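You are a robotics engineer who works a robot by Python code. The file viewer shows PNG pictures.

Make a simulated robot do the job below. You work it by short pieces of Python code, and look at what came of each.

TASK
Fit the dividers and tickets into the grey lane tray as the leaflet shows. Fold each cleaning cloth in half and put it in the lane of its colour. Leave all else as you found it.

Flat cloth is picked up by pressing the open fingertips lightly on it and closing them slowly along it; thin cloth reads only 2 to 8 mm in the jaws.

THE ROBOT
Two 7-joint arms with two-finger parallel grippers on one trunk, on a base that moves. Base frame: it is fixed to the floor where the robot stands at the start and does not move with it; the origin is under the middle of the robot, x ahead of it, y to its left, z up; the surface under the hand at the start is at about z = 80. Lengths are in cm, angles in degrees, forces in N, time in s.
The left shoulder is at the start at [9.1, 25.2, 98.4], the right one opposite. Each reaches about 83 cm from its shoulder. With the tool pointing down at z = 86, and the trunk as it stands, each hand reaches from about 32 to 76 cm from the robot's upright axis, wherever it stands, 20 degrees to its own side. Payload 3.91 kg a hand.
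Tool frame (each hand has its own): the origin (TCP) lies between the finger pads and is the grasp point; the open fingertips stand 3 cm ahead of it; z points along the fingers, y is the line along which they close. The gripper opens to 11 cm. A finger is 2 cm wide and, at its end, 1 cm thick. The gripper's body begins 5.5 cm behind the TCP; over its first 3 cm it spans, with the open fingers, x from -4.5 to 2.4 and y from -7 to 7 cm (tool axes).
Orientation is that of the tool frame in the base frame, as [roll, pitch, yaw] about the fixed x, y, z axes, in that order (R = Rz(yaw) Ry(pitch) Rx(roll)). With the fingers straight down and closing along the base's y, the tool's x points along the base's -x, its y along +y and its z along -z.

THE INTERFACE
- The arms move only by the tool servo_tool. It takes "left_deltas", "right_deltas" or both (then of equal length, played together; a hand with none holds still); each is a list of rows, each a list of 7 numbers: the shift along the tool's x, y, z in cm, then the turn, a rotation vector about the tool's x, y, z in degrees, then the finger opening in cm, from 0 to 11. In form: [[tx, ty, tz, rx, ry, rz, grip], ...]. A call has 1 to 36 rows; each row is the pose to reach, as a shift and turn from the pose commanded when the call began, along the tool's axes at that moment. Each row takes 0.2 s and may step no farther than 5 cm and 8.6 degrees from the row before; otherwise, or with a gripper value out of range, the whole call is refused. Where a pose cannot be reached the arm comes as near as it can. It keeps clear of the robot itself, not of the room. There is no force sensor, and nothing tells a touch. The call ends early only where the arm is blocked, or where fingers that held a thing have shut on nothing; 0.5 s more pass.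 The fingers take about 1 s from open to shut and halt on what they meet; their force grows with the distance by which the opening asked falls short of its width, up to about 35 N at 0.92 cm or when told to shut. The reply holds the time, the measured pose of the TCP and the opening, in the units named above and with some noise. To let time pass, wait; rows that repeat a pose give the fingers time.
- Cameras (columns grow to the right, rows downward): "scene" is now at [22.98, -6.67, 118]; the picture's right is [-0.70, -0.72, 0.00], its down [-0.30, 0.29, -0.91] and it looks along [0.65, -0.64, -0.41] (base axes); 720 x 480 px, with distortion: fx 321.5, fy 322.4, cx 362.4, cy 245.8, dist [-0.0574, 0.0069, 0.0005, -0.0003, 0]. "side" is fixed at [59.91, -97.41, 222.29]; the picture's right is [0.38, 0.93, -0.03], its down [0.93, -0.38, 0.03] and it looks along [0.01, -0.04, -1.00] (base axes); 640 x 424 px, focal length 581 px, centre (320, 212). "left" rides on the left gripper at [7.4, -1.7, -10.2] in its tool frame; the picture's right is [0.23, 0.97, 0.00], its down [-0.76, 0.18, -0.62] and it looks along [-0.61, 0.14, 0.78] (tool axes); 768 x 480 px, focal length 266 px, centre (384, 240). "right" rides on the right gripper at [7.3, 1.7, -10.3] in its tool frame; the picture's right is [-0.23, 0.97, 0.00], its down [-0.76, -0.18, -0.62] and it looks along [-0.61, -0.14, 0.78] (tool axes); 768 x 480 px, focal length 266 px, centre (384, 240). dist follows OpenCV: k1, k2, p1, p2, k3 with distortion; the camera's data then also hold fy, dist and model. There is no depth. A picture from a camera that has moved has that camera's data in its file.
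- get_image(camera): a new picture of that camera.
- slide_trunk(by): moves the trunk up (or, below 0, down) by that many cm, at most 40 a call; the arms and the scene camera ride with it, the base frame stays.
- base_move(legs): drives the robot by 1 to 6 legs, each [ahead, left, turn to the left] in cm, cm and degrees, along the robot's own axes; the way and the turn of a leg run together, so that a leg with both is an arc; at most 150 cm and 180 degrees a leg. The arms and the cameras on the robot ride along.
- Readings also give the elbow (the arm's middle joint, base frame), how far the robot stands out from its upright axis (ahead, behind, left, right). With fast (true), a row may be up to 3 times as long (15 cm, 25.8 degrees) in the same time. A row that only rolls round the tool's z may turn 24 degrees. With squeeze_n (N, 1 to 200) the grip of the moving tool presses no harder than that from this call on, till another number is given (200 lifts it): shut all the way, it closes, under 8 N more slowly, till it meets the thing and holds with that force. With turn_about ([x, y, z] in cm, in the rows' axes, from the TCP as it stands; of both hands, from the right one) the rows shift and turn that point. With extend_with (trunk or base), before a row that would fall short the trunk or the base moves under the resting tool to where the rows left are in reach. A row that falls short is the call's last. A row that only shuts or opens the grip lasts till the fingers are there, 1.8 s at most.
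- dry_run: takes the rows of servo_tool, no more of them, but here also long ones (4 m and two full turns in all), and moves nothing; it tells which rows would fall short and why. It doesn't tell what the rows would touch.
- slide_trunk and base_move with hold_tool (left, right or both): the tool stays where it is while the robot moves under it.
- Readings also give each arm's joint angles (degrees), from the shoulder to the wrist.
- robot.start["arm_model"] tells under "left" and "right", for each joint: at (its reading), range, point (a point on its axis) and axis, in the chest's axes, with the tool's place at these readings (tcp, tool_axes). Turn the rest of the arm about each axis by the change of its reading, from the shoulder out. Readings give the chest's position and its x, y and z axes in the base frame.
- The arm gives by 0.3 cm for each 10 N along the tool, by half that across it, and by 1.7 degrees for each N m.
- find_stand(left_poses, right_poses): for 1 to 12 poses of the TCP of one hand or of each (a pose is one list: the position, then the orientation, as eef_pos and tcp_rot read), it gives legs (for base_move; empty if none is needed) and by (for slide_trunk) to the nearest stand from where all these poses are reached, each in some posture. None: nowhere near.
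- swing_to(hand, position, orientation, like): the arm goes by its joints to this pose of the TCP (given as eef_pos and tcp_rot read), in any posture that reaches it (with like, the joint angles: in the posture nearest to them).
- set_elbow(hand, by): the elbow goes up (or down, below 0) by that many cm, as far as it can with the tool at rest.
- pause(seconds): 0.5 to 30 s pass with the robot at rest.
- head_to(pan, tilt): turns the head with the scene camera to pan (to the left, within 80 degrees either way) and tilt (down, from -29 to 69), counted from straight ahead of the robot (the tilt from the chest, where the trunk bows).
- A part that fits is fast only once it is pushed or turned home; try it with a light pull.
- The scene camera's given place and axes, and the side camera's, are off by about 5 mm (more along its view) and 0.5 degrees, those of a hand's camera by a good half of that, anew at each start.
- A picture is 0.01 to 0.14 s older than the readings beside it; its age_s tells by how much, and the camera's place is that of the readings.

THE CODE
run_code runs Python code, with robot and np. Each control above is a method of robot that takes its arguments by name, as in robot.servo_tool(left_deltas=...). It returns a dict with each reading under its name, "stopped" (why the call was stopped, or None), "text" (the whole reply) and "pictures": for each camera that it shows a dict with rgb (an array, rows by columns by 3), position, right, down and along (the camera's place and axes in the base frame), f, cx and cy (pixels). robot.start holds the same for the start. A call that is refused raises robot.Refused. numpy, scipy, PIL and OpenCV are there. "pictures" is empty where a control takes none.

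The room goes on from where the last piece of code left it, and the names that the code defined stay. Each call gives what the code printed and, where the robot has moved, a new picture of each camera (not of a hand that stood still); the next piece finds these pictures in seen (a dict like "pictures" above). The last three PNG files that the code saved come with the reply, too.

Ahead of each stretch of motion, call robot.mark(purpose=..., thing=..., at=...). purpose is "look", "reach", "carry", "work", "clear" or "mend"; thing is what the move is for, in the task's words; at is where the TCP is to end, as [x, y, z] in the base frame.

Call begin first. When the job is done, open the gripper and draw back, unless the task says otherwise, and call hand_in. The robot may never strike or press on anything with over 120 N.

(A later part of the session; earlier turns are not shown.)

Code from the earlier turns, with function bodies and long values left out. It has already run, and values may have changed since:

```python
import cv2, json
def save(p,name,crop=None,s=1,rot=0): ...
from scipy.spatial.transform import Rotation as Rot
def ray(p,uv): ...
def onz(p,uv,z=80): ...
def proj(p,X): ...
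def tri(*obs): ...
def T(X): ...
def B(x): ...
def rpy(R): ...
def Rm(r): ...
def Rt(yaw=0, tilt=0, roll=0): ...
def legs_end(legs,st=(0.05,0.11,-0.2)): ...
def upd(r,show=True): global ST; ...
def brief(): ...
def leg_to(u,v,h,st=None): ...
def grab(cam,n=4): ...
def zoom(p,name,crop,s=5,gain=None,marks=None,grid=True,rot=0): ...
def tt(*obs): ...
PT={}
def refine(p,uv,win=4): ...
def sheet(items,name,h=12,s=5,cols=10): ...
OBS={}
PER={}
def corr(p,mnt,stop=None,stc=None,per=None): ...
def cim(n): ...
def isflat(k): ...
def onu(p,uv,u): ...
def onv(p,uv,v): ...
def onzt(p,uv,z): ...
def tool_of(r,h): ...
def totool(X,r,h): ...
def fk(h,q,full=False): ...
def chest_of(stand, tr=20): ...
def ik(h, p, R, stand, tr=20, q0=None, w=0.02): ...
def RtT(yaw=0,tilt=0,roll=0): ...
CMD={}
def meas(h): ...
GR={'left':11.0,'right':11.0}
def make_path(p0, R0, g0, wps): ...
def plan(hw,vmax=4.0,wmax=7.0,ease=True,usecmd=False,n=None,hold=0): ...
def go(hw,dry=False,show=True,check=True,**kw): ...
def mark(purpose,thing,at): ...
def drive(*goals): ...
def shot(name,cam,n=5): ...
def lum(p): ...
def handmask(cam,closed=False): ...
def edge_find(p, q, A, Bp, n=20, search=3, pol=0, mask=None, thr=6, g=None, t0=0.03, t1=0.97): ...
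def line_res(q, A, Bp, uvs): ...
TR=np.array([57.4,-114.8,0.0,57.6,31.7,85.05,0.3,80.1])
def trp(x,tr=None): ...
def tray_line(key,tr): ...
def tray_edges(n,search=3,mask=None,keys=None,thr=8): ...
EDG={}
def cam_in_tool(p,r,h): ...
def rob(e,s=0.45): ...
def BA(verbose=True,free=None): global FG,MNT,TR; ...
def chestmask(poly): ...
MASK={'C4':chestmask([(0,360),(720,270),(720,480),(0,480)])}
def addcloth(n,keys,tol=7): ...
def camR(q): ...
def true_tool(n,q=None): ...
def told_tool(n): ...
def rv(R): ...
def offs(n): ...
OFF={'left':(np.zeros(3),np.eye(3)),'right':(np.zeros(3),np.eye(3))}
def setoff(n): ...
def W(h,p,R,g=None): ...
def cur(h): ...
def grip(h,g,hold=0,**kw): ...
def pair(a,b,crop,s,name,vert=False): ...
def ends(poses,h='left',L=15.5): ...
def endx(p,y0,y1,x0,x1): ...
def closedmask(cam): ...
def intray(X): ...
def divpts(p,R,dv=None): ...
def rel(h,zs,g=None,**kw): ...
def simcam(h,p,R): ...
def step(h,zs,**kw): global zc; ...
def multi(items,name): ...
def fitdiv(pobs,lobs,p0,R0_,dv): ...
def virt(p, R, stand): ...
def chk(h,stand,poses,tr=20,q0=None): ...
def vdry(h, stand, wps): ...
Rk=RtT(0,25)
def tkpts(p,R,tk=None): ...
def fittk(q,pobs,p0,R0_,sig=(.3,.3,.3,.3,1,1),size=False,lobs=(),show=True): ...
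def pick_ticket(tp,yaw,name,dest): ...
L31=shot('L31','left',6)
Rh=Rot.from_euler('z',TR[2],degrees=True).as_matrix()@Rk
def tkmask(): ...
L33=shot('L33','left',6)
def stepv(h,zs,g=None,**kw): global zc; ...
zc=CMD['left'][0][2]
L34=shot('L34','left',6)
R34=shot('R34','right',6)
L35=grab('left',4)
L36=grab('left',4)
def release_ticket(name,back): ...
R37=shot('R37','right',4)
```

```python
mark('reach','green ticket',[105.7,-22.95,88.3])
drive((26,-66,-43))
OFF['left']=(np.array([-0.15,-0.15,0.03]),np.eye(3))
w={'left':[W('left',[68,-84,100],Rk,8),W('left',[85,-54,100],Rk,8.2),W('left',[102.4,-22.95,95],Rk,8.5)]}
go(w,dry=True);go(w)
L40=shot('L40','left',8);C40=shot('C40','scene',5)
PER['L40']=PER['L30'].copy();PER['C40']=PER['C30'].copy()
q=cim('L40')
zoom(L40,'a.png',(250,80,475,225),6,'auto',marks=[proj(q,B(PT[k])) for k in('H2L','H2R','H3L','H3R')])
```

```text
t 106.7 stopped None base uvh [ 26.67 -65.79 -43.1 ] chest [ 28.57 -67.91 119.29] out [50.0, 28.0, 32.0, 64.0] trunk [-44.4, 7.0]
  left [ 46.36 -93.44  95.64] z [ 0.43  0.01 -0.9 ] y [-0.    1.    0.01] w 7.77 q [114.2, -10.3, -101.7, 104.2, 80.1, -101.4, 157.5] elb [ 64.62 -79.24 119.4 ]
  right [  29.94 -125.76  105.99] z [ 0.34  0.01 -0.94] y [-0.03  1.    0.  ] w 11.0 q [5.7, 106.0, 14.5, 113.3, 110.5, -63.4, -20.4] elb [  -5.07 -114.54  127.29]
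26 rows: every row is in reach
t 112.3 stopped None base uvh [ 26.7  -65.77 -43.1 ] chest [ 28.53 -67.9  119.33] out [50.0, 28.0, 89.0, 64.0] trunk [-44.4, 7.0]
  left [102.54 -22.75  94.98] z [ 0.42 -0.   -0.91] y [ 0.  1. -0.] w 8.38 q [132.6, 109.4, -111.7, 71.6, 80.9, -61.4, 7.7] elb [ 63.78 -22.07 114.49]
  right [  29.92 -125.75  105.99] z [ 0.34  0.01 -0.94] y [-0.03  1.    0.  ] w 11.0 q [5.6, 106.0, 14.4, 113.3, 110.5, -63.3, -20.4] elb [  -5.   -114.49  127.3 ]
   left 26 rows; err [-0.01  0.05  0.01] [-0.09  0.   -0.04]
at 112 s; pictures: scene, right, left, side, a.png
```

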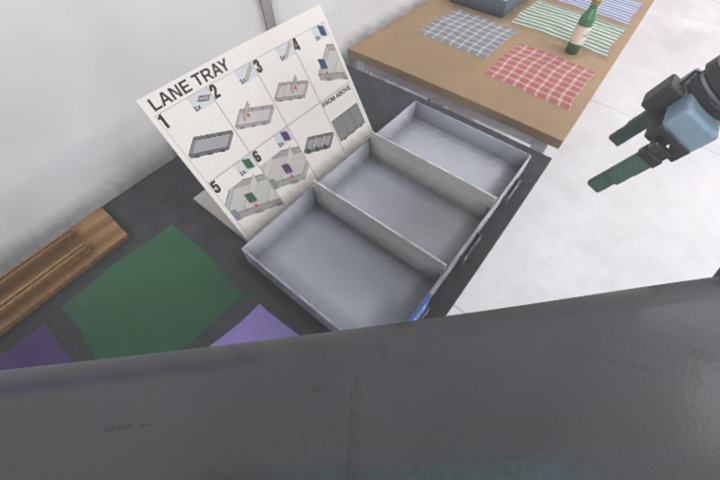

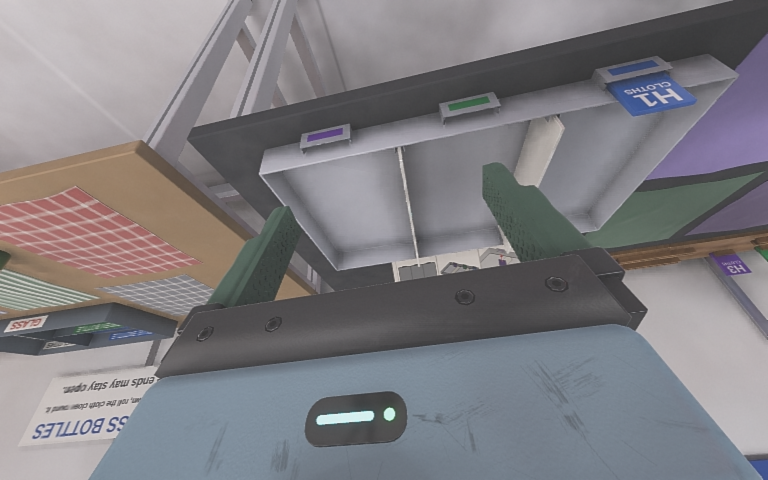

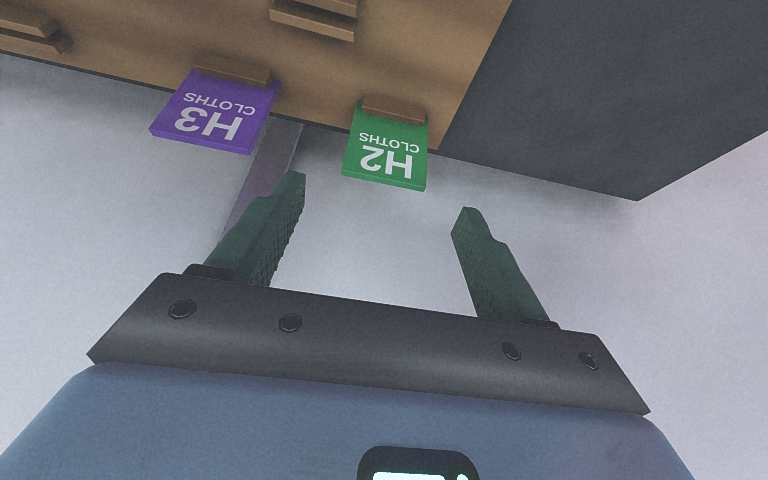

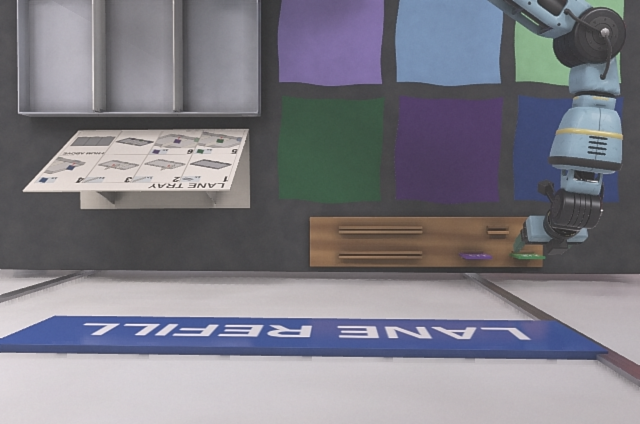

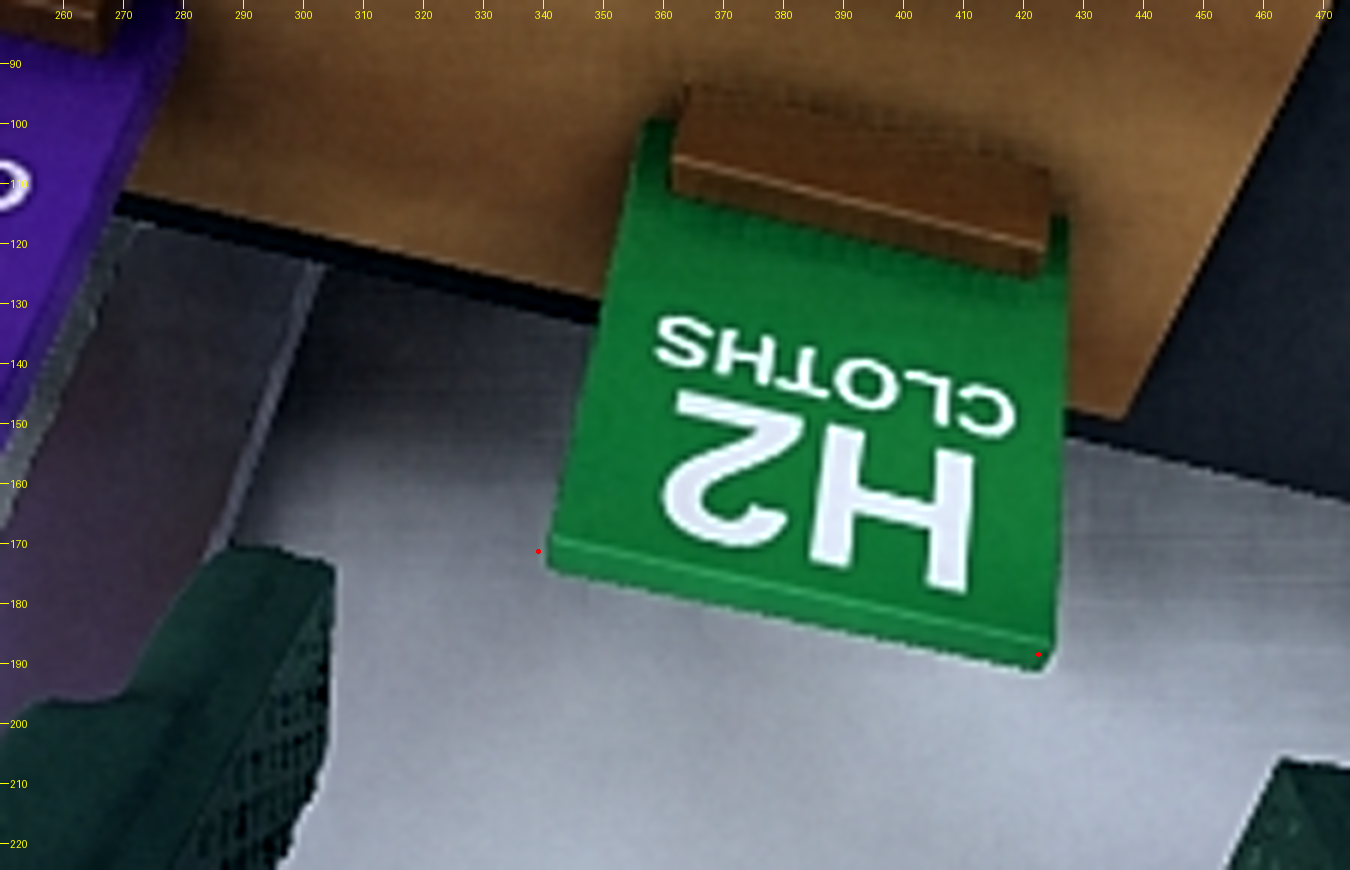

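```python
for k,uv in {'H2R':(340.7,171.5),'H2L':(424,188.8)}.items(): OBS[('L40',k)]=np.array(uv)
addcloth('C40',['dgNR','dgFL','dgFR','lpFR','dpFR']);EDG['C40']=tray_edges('C40',search=3,mask=MASK['C4'],keys=['Ftop','Ltop','Rtop'])
BA(False);setoff('L40')
tp=(PT['H2L']+PT['H2R'])/2;print(tp)
pick_ticket(tp+[0.05,0,-0.35],0.4,'green ticket',trp([-17,0,88.5]))
L41=shot('L41','left',5)
pair(L31,L41,(300,100,480,270),4,'b.png')
```

```text
dgNR [244.17 294.98] [244.09 295.23]
dgFL [ 60.58 307.31] [ 60.62 307.45]
dgFR [171.34 223.65] [171.43 223.98]
lpFR [259.16 303.06] [259.18 303.22]
dpFR [ 43.45 322.59] [ 43.45 322.93]
left off [-0.01 -0.24 -0.  ] [-0.07 -0.02 -0.11]
[106.34 -22.84  88.6 ]
t 113.9 stopped None base uvh [ 26.7  -65.77 -43.1 ] chest [ 28.53 -67.9  119.33] out [50.0, 28.0, 91.0, 64.0] trunk [-44.4, 7.0]
  left [105.82 -22.57  88.43] z [ 0.42  0.01 -0.91] y [-0.01  1.    0.  ] w 7.41 q [133.8, 97.9, -134.5, 55.8, 99.7, -44.9, 1.2] elb [ 68.76 -25.44 115.69]
  right [  29.92 -125.75  105.99] z [ 0.34  0.01 -0.94] y [-0.03  1.    0.  ] w 11.0 q [5.6, 106.0, 14.4, 113.3, 110.5, -63.3, -20.4] elb [  -5.   -114.49  127.3 ]
   left 6 rows; err [0.02 0.04 0.07] [ 0.11 -0.02  0.08]
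t 116.2 stopped None base uvh [ 26.7  -65.77 -43.1 ] chest [ 28.58 -67.92 119.2 ] out [50.0, 28.0, 90.0, 64.0] trunk [-44.4, 7.0]
  left [105.86 -22.65  91.22] z [ 0.42  0.   -0.91] y [-0.01  1.    0.  ] w 5.9 q [125.8, 99.5, -120.7, 58.5, 95.5, -49.7, 2.9] elb [ 68.09 -24.84 116.29]
  right [  29.92 -125.75  105.98] z [ 0.34  0.01 -0.94] y [-0.03  1.    0.  ] w 11.0 q [6.0, 105.9, 14.5, 113.3, 110.5, -63.6, -20.4] elb [  -5.07 -114.54  127.22]
at 116 s; pictures: scene, left, side, b.png
```

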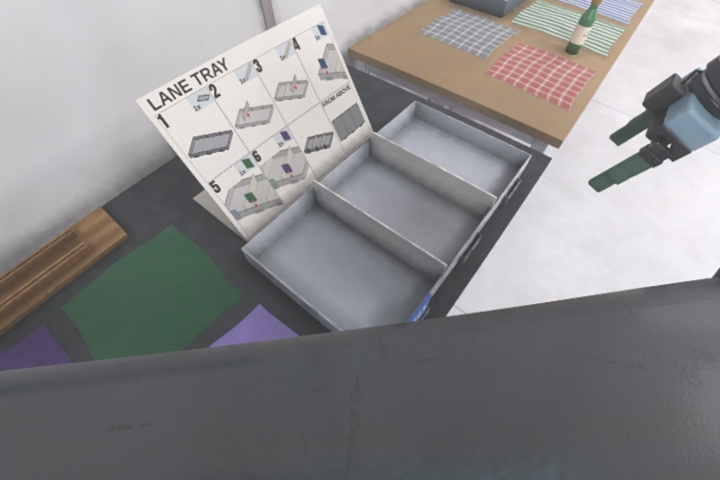

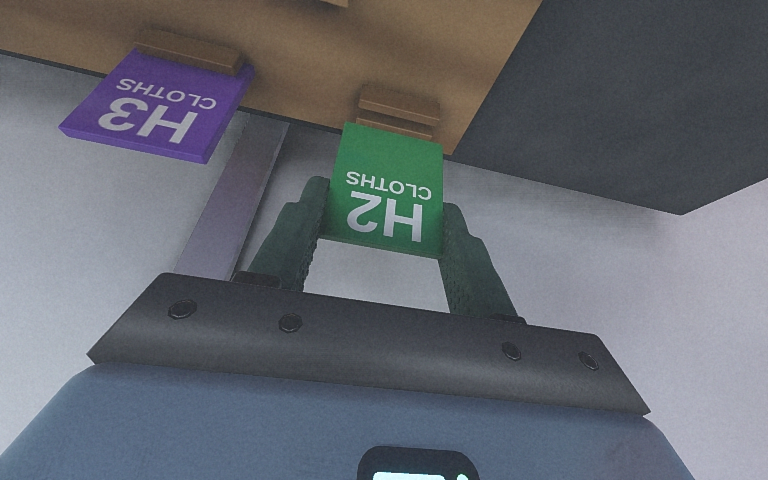

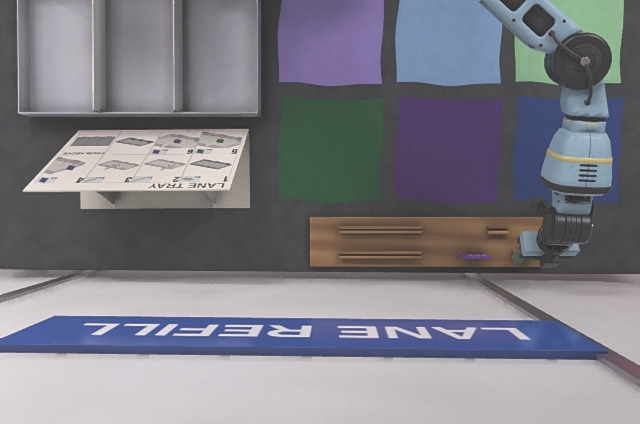

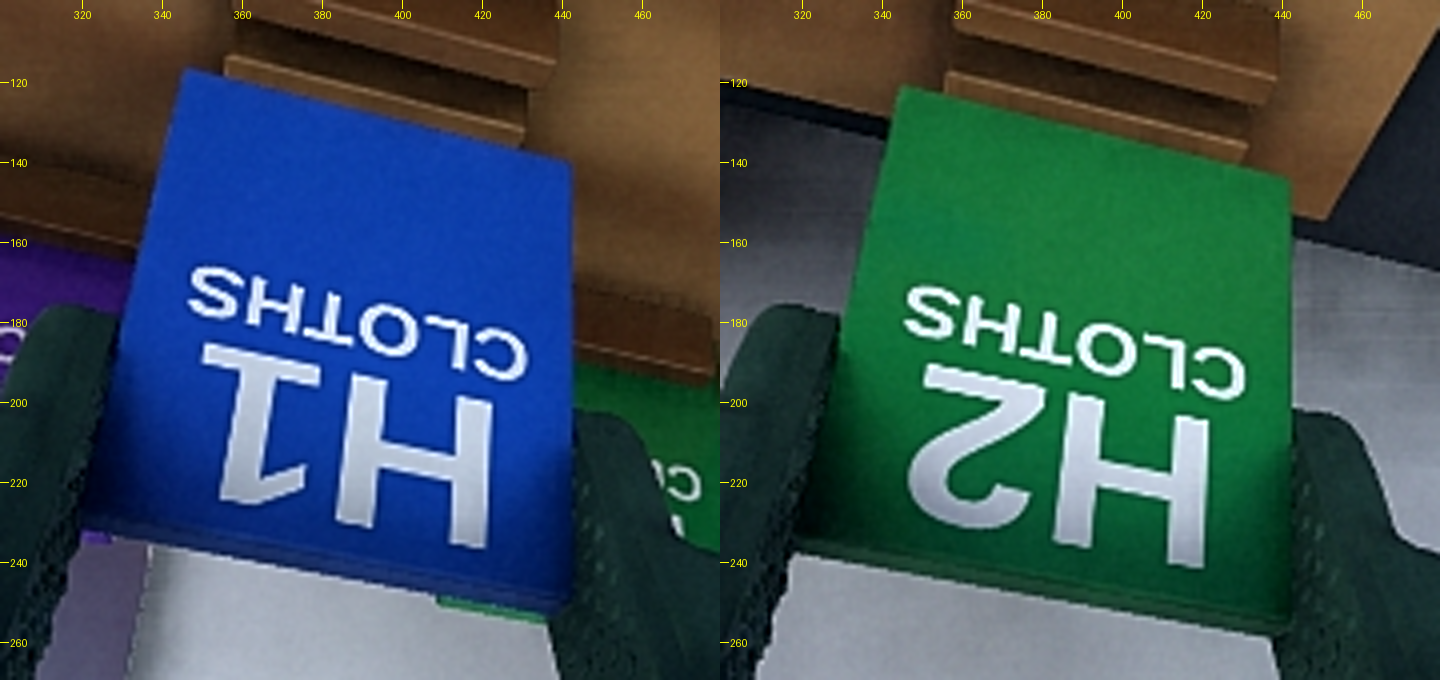

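```python
w={'left':[W('left',[100.5,-24.5,96.5],Rk),W('left',[86,-53,100],Rk),W('left',[71,-82,100],Rk),W('left',[53,-97,99],Rk)]}
go(w,dry=True,vmax=3.7);go(w,vmax=3.7)
L42=shot('L42','left',3)
pair(L41,L42,(300,100,480,270),4,'b.png')
```

```text
28 rows: every row is in reach
t 122.2 stopped None base uvh [ 26.7  -65.77 -43.1 ] chest [ 28.55 -67.9  119.35] out [50.0, 28.0, 31.0, 64.0] trunk [-44.4, 7.0]
  left [ 53.08 -96.89  98.77] z [ 0.43 -0.   -0.9 ] y [-0.  1. -0.] w 5.9 q [118.8, -3.6, -100.9, 98.8, 81.0, -98.3, 144.7] elb [ 67.65 -76.91 122.2 ]
  right [  29.92 -125.75  105.96] z [ 0.34  0.01 -0.94] y [-0.03  1.    0.  ] w 11.0 q [5.5, 106.1, 14.4, 113.3, 110.5, -63.2, -20.5] elb [  -4.99 -114.51  127.41]
   left 28 rows; err [ 0.07 -0.13 -0.23] [-0.07 -0.22 -0.11]
at 122 s; pictures: scene, left, side, b.png
```

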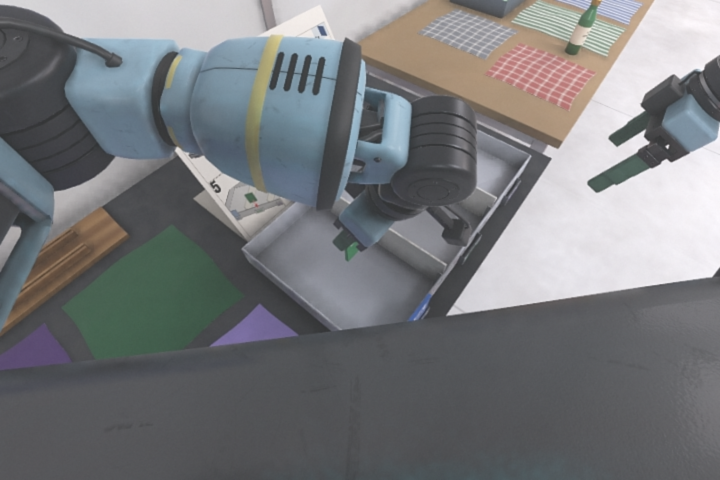

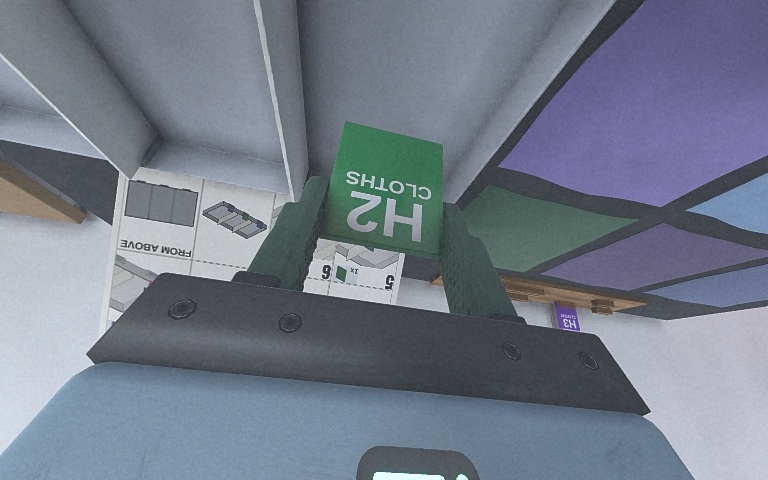

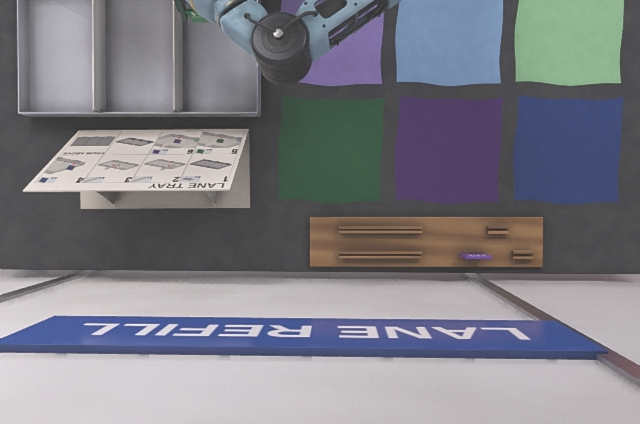

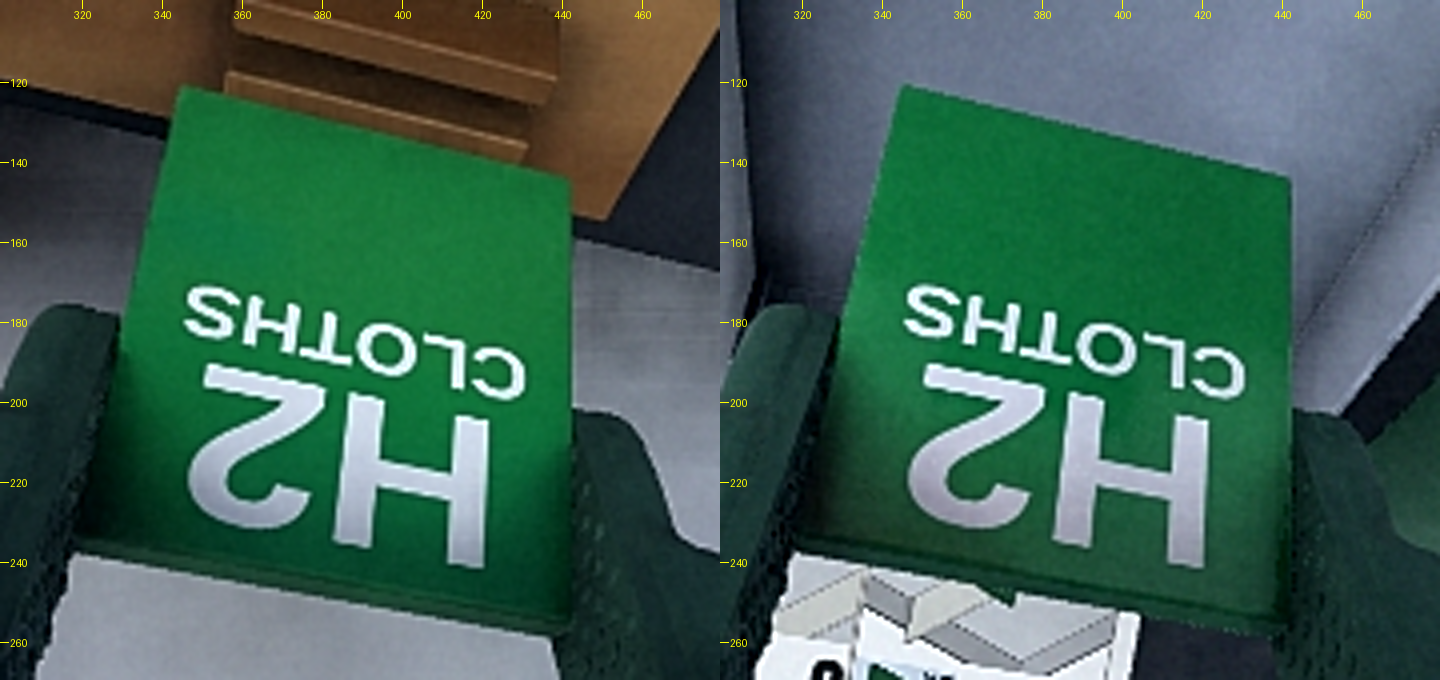

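```python
drive((13.5,-84,-43))
OFF['left']=(np.array([-0.02,0.08,0.15]),np.eye(3))
hv=trp([-17.7,0.05,91.9])
go({'left':[W('left',hv+[-0.2,0,3],Rh),W('left',hv,Rh)]},vmax=2.2)
L43=shot('L43','left',8);R43=shot('R43','right',6)
PER['L43']=PER['L33'].copy();PER['R43']=PER['R33'].copy()
zoom(L43,'a.png',(300,50,490,270),5.5,'auto')
uv=proj(cim('R43'),B(trp([-17,0,85]))).astype(int)
zoom(R43,'c.png',(uv[0]-55,uv[1]-40,uv[0]+65,uv[1]+50),10,'auto')
```

```text
t 124.6 stopped None base uvh [ 12.97 -84.17 -42.7 ] chest [ 15.26 -86.26 119.35] out [50.0, 28.0, 31.0, 65.0] trunk [-44.5, 7.0]
  left [  39.91 -115.08   98.75] z [ 0.43  0.   -0.9 ] y [-0.  1.  0.] w 5.9 q [118.7, -3.5, -100.9, 98.9, 81.0, -98.3, 144.8] elb [ 54.47 -94.95 122.19]
  right [  16.85 -144.12  105.92] z [ 0.34  0.02 -0.94] y [-0.03  1.    0.  ] w 11.0 q [5.5, 106.0, 14.4, 113.2, 110.6, -63.3, -20.5] elb [ -18.13 -132.86  127.29]
t 126.0 stopped None base uvh [ 13.   -84.13 -42.7 ] chest [ 15.3  -86.1  119.34] out [50.0, 28.0, 31.0, 64.0] trunk [-44.5, 7.0]
  left [  39.66 -114.95   91.75] z [ 0.43  0.   -0.9 ] y [-0.  1. -0.] w 5.9 q [111.7, -5.2, -106.8, 96.6, 74.1, -94.2, 146.6] elb [ 53.9  -95.63 117.9 ]
  right [  16.88 -143.97  105.97] z [ 0.34  0.01 -0.94] y [-0.03  1.    0.  ] w 11.0 q [5.5, 106.1, 14.4, 113.3, 110.5, -63.2, -20.4] elb [ -18.05 -132.83  127.41]
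   left 6 rows; err [0.06 0.14 0.  ] [ 0.   -0.2  -0.04]
at 126 s; pictures: scene, right, left, side, a.png, c.png
```

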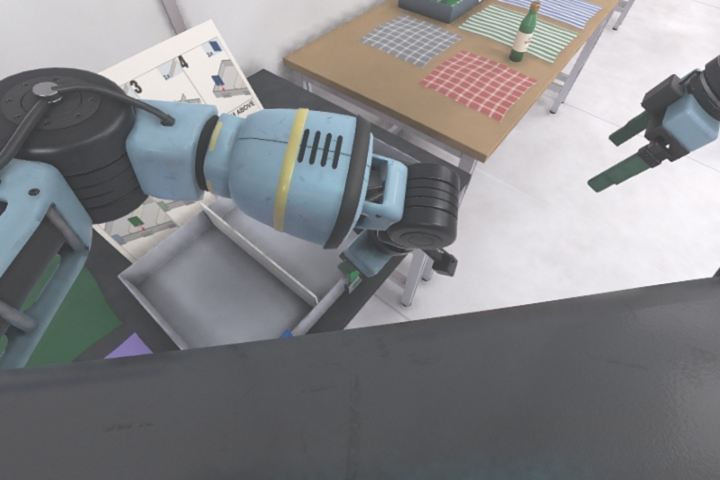

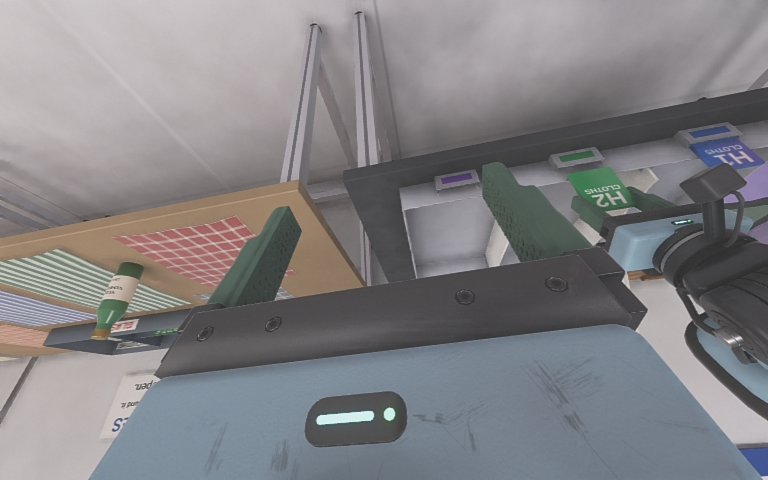

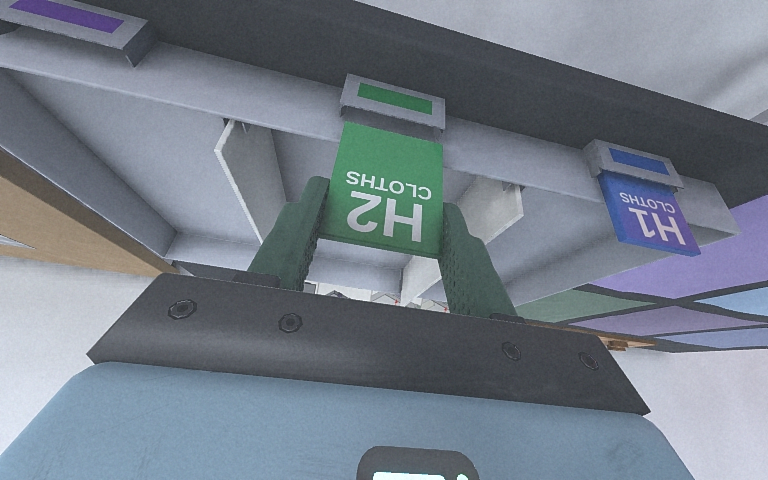

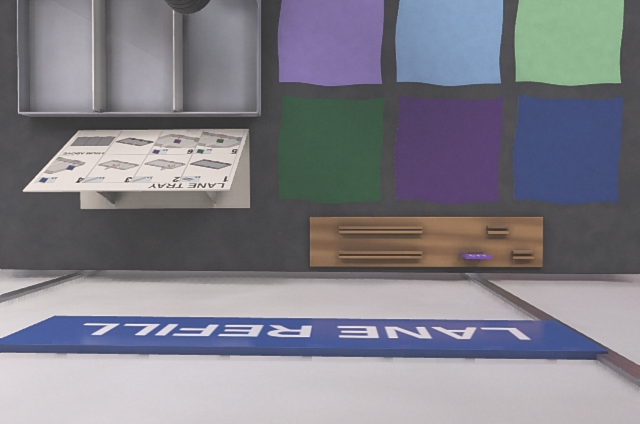

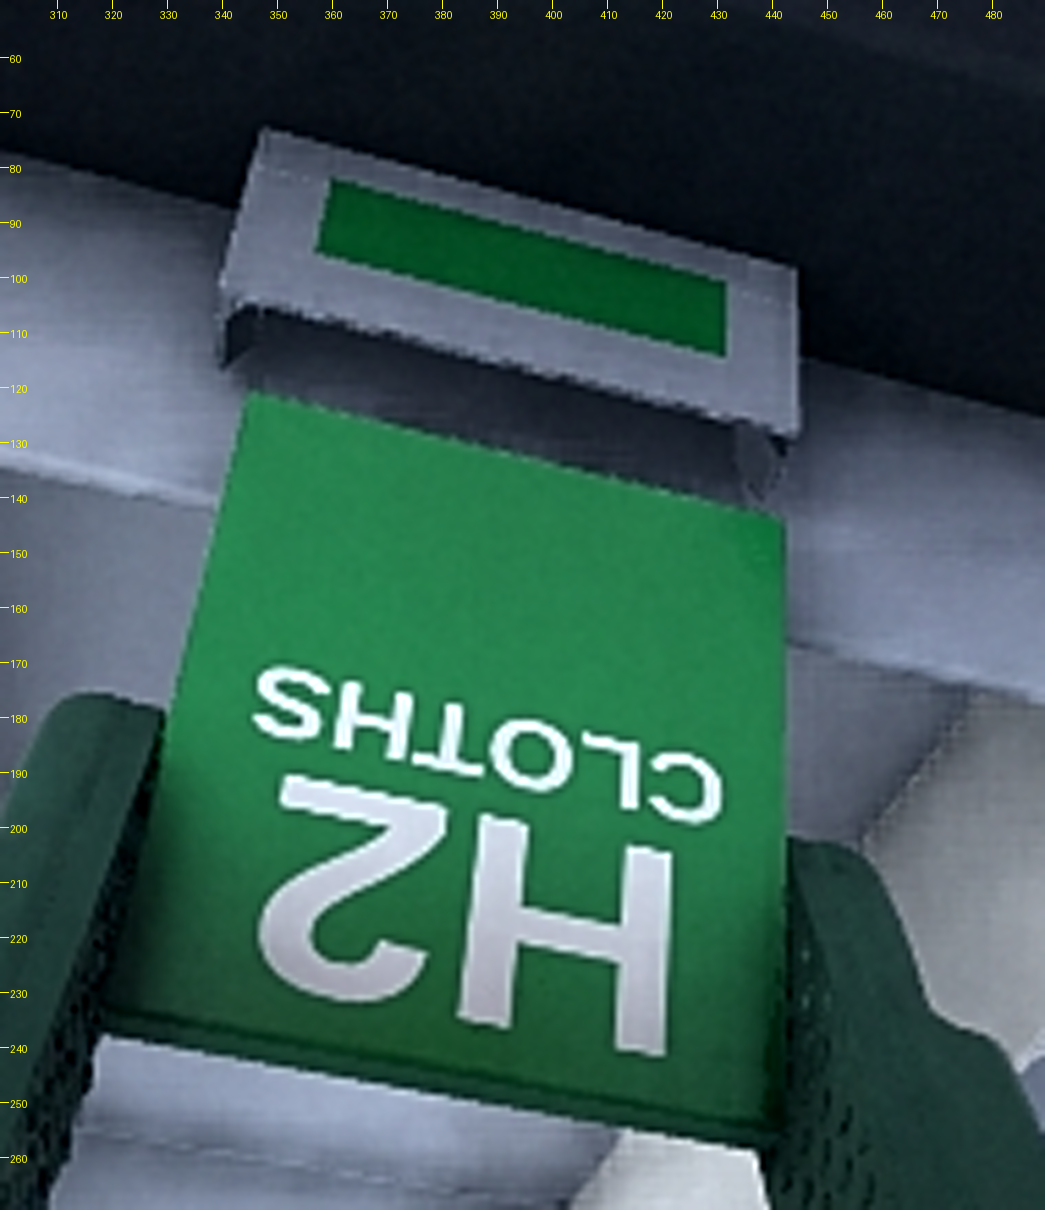

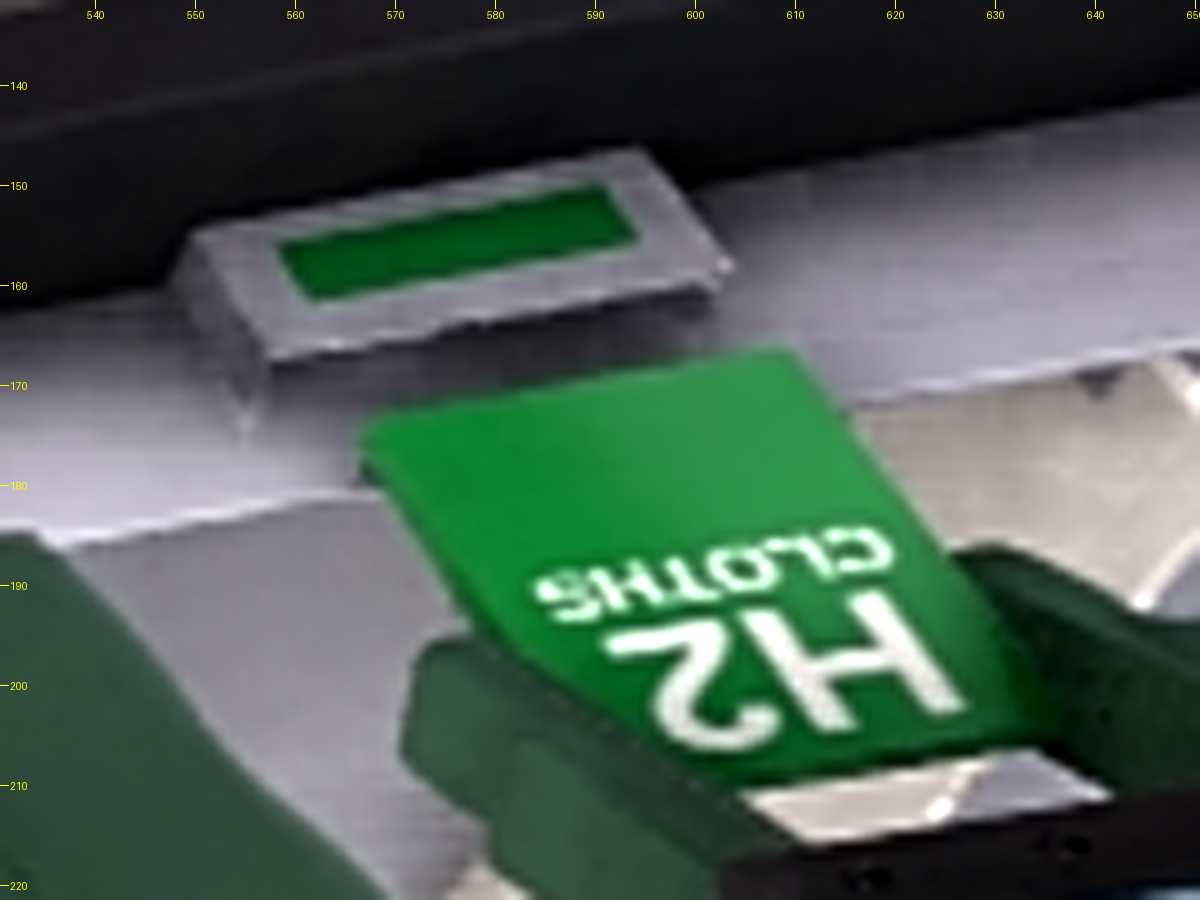

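```python
m=handmask('right');cv2.fillPoly(m,[np.array([(545,140),(610,140),(650,180),(670,120),(768,110),(768,400),(600,260)])],1)
mL=tkmask();cv2.fillPoly(mL,[np.array([(578,132),(685,155),(708,262),(612,248)])],1)
EDG['L43']=tray_edges('L43',search=4,mask=mL);EDG['R43']=tray_edges('R43',search=4,mask=m)
for k,o in {'h2TR':{'L43':(339.7,101.7),'R43':(557.5,167.3)},'h2TL':{'L43':(444.9,128.8),'R43':(604,158)}}.items():
    PT[k]=tt(*[(cim(n),uv) for n,uv in o.items()])[0]
    for n,uv in o.items(): OBS[(n,k)]=np.array(uv)
BA(False);EDG['L43']=tray_edges('L43',search=2,mask=mL);EDG['R43']=tray_edges('R43',search=2,mask=m);BA(False);setoff('L43')
q=cim('L43');r_=cim('R43');print(TR,intray(PT['h2TR']),intray(PT['h2TL']))
for uv in[(347.5,72.3),(444.3,98.3)]: print('holder bottom',intray(onzt(q,uv,TR[7])))
for a,b in[((344.8,120.5),(567.8,172.8)),((441.9,143.8),(609.5,165.8))]:
    X,e=tt((q,a),(r_,b));print('tri',intray(X),e)
pobs=[('fBR',(344.8,120.5)),('fBL',(441.9,143.8)),('fTR',(319.0,232)),('fTL',(441.8,254)),('bTR',(318,237.3)),('bTL',(439,259))]
p,R=cur('left');tp,tR,_=fittk(q,pobs,p+[0.55,0,0.2],np.eye(3),sig=(.5,.3,.6,.6,3,1.5))
print({k:intray(v) for k,v in tkpts(tp,tR).items() if k[0]=='f'},p)
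```

```text
left off [-0.04  0.04  0.21] [-0.22  0.03 -0.01]
[  57.3  -115.01    0.16   57.75   32.     84.85    0.37   80.09] [-17.02  -3.4   82.89] [-16.85   3.6   82.73]
holder bottom [-17.17  -3.38  80.09]
holder bottom [-17.16   3.43  80.09]
tri [-17.37  -2.78  84.76] [0.03, 0.03]
tri [-17.35   3.17  84.78] [0.01, 0.01]
ticket top [  40.27 -114.83   92.17] rot [-0.2  -0.23 -0.03] size [6.   0.6  7.45] res 1.0
{'fTL': array([-17.32,   3.23,  92.16]), 'fTR': array([-17.34,  -2.77,  92.18]), 'fBL': array([-17.29,   3.21,  84.71]), 'fBR': array([-17.31,  -2.79,  84.73])} [  39.62 -114.91   91.96]
at 126 s; pictures: none, as the robot has not moved
```

```python
def insert_ticket(name,d,zb,pitch=0.0):
    global zc
    p,R=meas('left');R=Rot.from_euler('y',pitch,degrees=True).as_matrix()@R
    mark('work',name,p+[d[0],d[1],80.7-zb])
    go({'left':[(p+[d[0],d[1],83.6-zb],R,0),(p+[d[0],d[1],82.2-zb],R,0)]},n=6)
    zc=CMD['left'][0][2];g=meas('left')[0][2]-zc
    if g>0.2: print('resisted',g);return False
    stepv('left',[0.4,0.9,1.4,1.8,2.1])
    return True
ok=insert_ticket('green ticket',(0.66,-0.16),84.73)
L44=shot('L44','left',5)
pair(L34,L44,(300,50,490,270),3.8,'a.png')
print('bottom z',84.73+meas('left')[0][2]-91.75)
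```

```text
t 127.6 stopped None base uvh [ 13.   -84.13 -42.7 ] chest [ 15.32 -86.09 119.33] out [50.0, 28.0, 31.0, 64.0] trunk [-44.5, 7.0]
  left [  40.33 -115.15   89.27] z [ 0.43  0.   -0.9 ] y [-0.  1. -0.] w 5.9 q [109.9, -5.5, -109.6, 94.5, 72.1, -91.8, 146.1] elb [ 53.78 -95.67 116.71]
  right [  16.9  -143.96  105.97] z [ 0.34  0.01 -0.94] y [-0.03  1.    0.  ] w 11.0 q [5.6, 106.1, 14.4, 113.3, 110.5, -63.3, -20.4] elb [ -18.05 -132.83  127.3 ]
   left 6 rows; err [ 0.01 -0.05  0.05] [ 0.  -0.2  0. ]
cmd 87.12 meas 87.74 give 0.62 [  40.34 -115.12] [-0.09 -0.8   0.16] w 5.9 None
bottom z 80.72
at 129 s; pictures: scene, left, side, a.png
```

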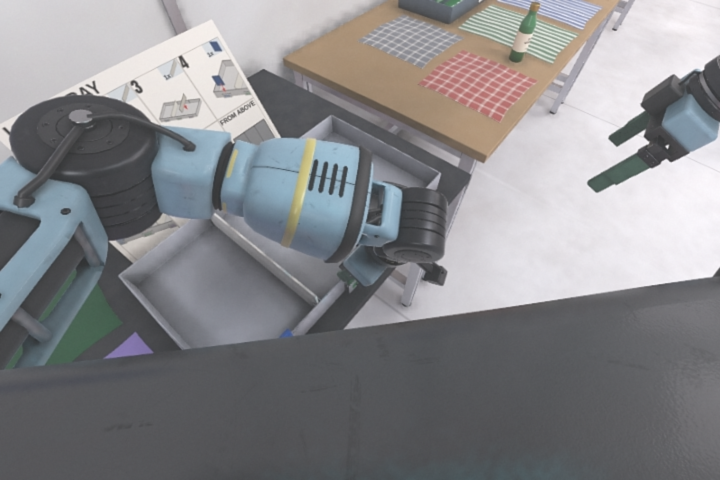

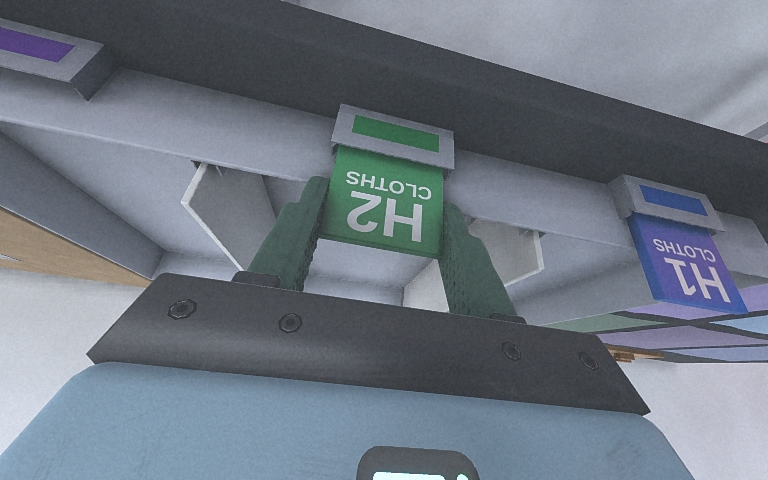

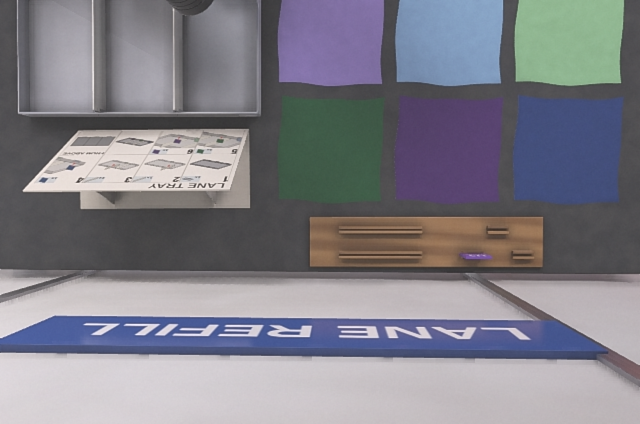

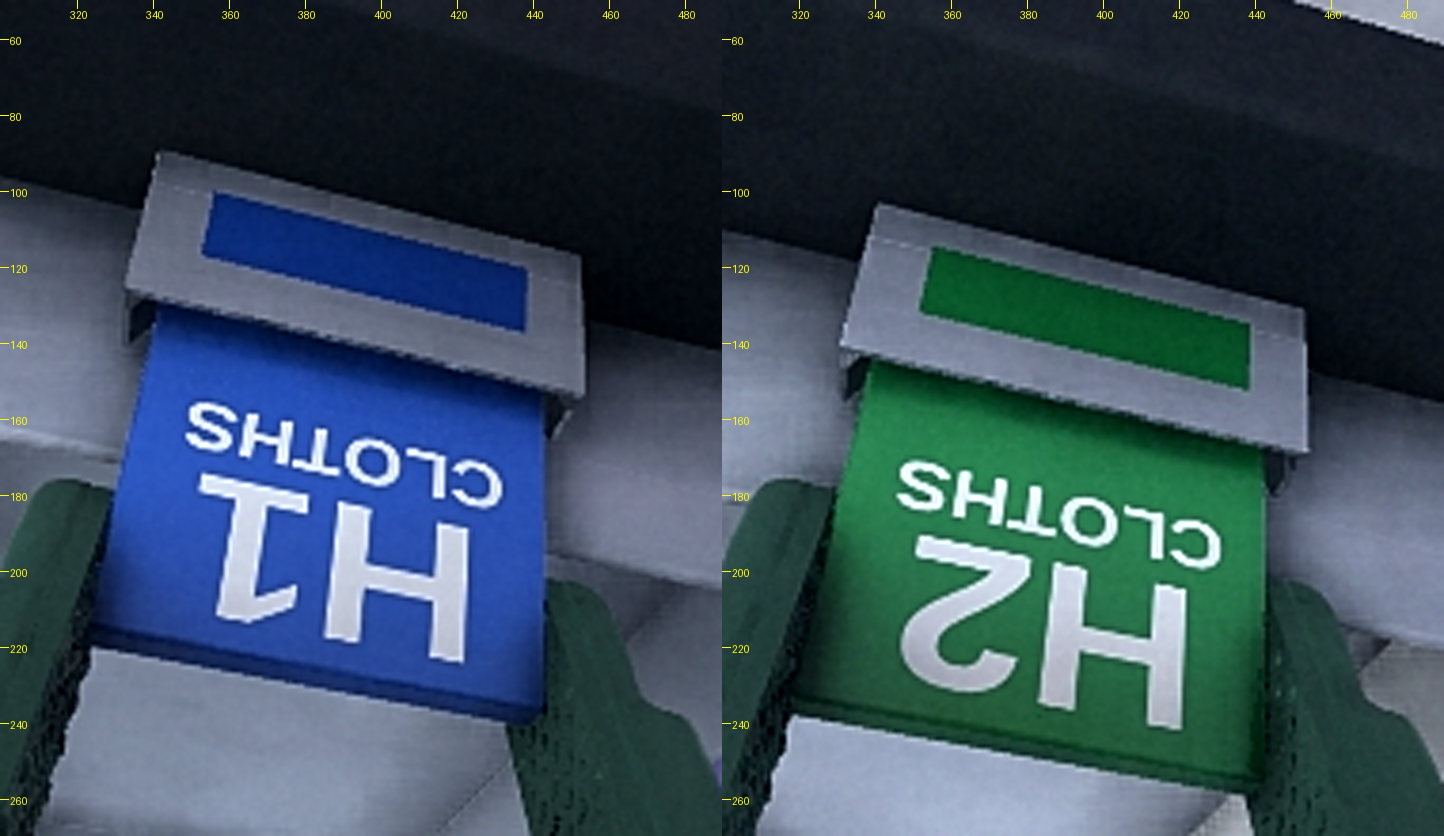

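```python
release_ticket('green ticket',0.5)
mark('reach','purple ticket',[105.7,-34.8,88.3])
drive((25,-75,-43))
OFF['left']=(np.array([-0.05,-0.2,0.0]),np.eye(3))
w={'left':[W('left',[69,-89,100],Rk,8),W('left',[85,-63,100],Rk,8.2),W('left',[102.4,-34.8,95],Rk,8.5)]}
ps=go(w,dry=True)
print(ps['left'][0].round(0).tolist())
```

```text
t 130.7 stopped None base uvh [ 13.   -84.13 -42.7 ] chest [ 15.33 -86.11 119.28] out [50.0, 28.0, 31.0, 64.0] trunk [-44.5, 7.0]
  left [  40.38 -115.15   94.64] z [ 0.43  0.   -0.9 ] y [-0.  1. -0.] w 7.81 q [114.7, -3.9, -104.4, 97.5, 76.7, -95.7, 145.0] elb [ 54.45 -95.18 119.59]
  right [  16.89 -143.98  105.96] z [ 0.34  0.01 -0.94] y [-0.03  1.    0.  ] w 11.0 q [5.7, 106.0, 14.4, 113.3, 110.5, -63.4, -20.4] elb [ -18.13 -132.89  127.3 ]
t 132.9 stopped None base uvh [ 24.88 -74.75 -42.9 ] chest [ 27.28 -77.11 119.28] out [50.0, 28.0, 31.0, 64.0] trunk [-44.4, 7.0]
  left [  52.16 -106.26   94.61] z [ 0.43 -0.   -0.9 ] y [ 0.  1. -0.] w 7.81 q [114.7, -4.0, -104.4, 97.5, 76.7, -95.7, 145.1] elb [ 66.28 -86.36 119.62]
  right [  28.55 -134.96  105.96] z [ 0.34  0.01 -0.94] y [-0.03  1.    0.  ] w 11.0 q [5.7, 106.0, 14.4, 113.3, 110.5, -63.4, -20.4] elb [  -6.37 -123.64  127.3 ]
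25 rows: every row is in reach
[[53.0, -106.0, 95.0], [55.0, -104.0, 96.0], [57.0, -102.0, 97.0], [60.0, -99.0, 98.0], [63.0, -96.0, 99.0], [65.0, -93.0, 100.0], [68.0, -90.0, 100.0], [70.0, -87.0, 100.0], [72.0, -84.0, 100.0], [74.0, -81.0, 100.0], [77.0, -78.0, 100.0], [79.0, -74.0, 100.0], [80.0, -71.0, 100.0], [82.0, -67.0, 100.0], [84.0, -64.0, 100.0], [87.0, -60.0, 100.0], [89.0, -57.0, 100.0], [91.0, -54.0, 99.0], [93.0, -50.0, 99.0], [95.0, -47.0, 98.0], [97.0, -44.0, 97.0], [99.0, -40.0, 97.0], [101.0, -37.0, 96.0], [102.0, -35.0, 95.0], [102.0, -35.0, 95.0]]
at 133 s; pictures: scene, right, left, side
```

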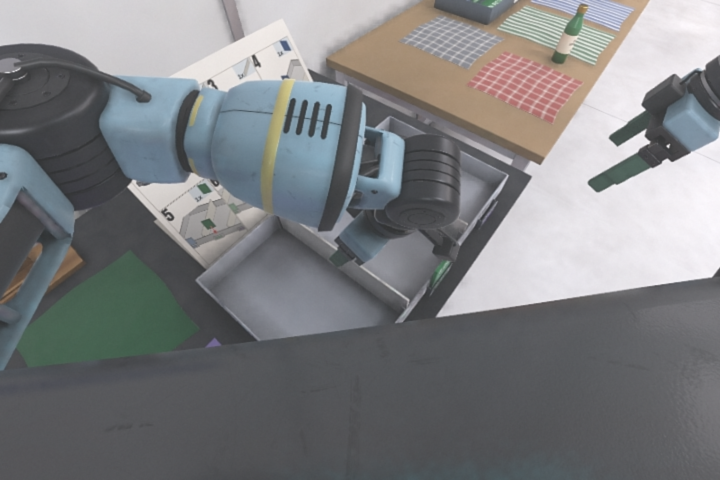

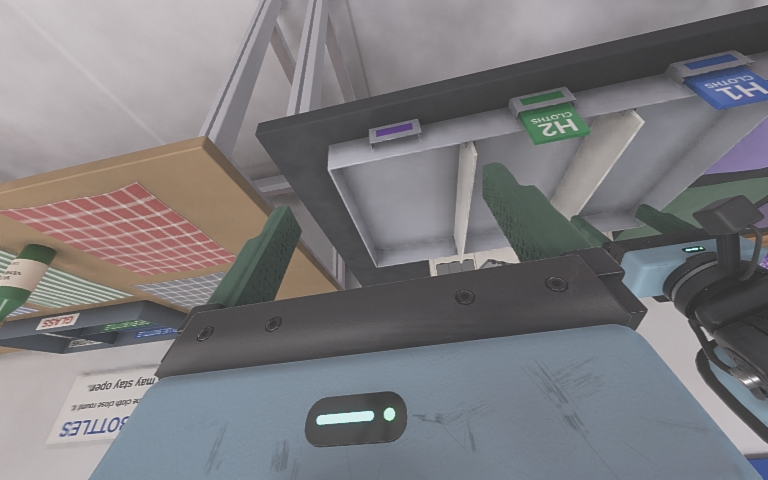

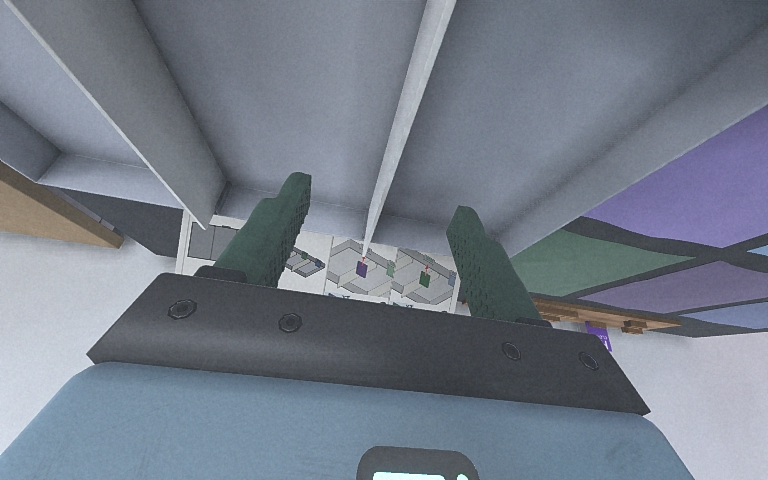

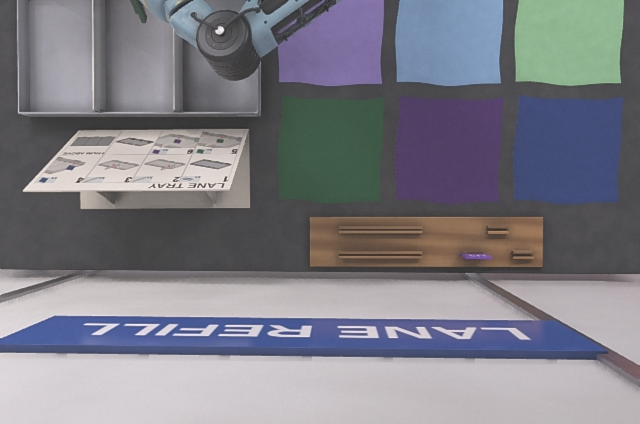

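```python
go(w)
L50=shot('L50','left',8);C50=shot('C50','scene',5)
PER['L50']=PER['L40'].copy();PER['C50']=PER['C40'].copy()
q=cim('L50')
zoom(L50,'a.png',(320,80,460,210),7,'auto',marks=[proj(q,B(PT[k])) for k in('H3L','H3R')])
```

```text
t 138.3 stopped None base uvh [ 24.89 -74.73 -42.9 ] chest [ 27.26 -77.09 119.26] out [50.0, 28.0, 88.0, 64.0] trunk [-44.4, 7.0]
  left [102.45 -34.56  95.1 ] z [ 0.42  0.   -0.91] y [0. 1. 0.] w 8.4 q [134.7, 107.1, -114.0, 72.7, 79.0, -61.7, 11.6] elb [ 63.72 -32.04 114.6 ]
  right [  28.52 -134.95  105.98] z [ 0.34  0.01 -0.94] y [-0.03  1.    0.  ] w 11.0 q [5.8, 106.0, 14.5, 113.3, 110.5, -63.5, -20.4] elb [  -6.36 -123.65  127.21]
   left 25 rows; err [-0.    0.04  0.1 ] [ 0.27 -0.1  -0.17]
at 138 s; pictures: scene, left, side, a.png
```

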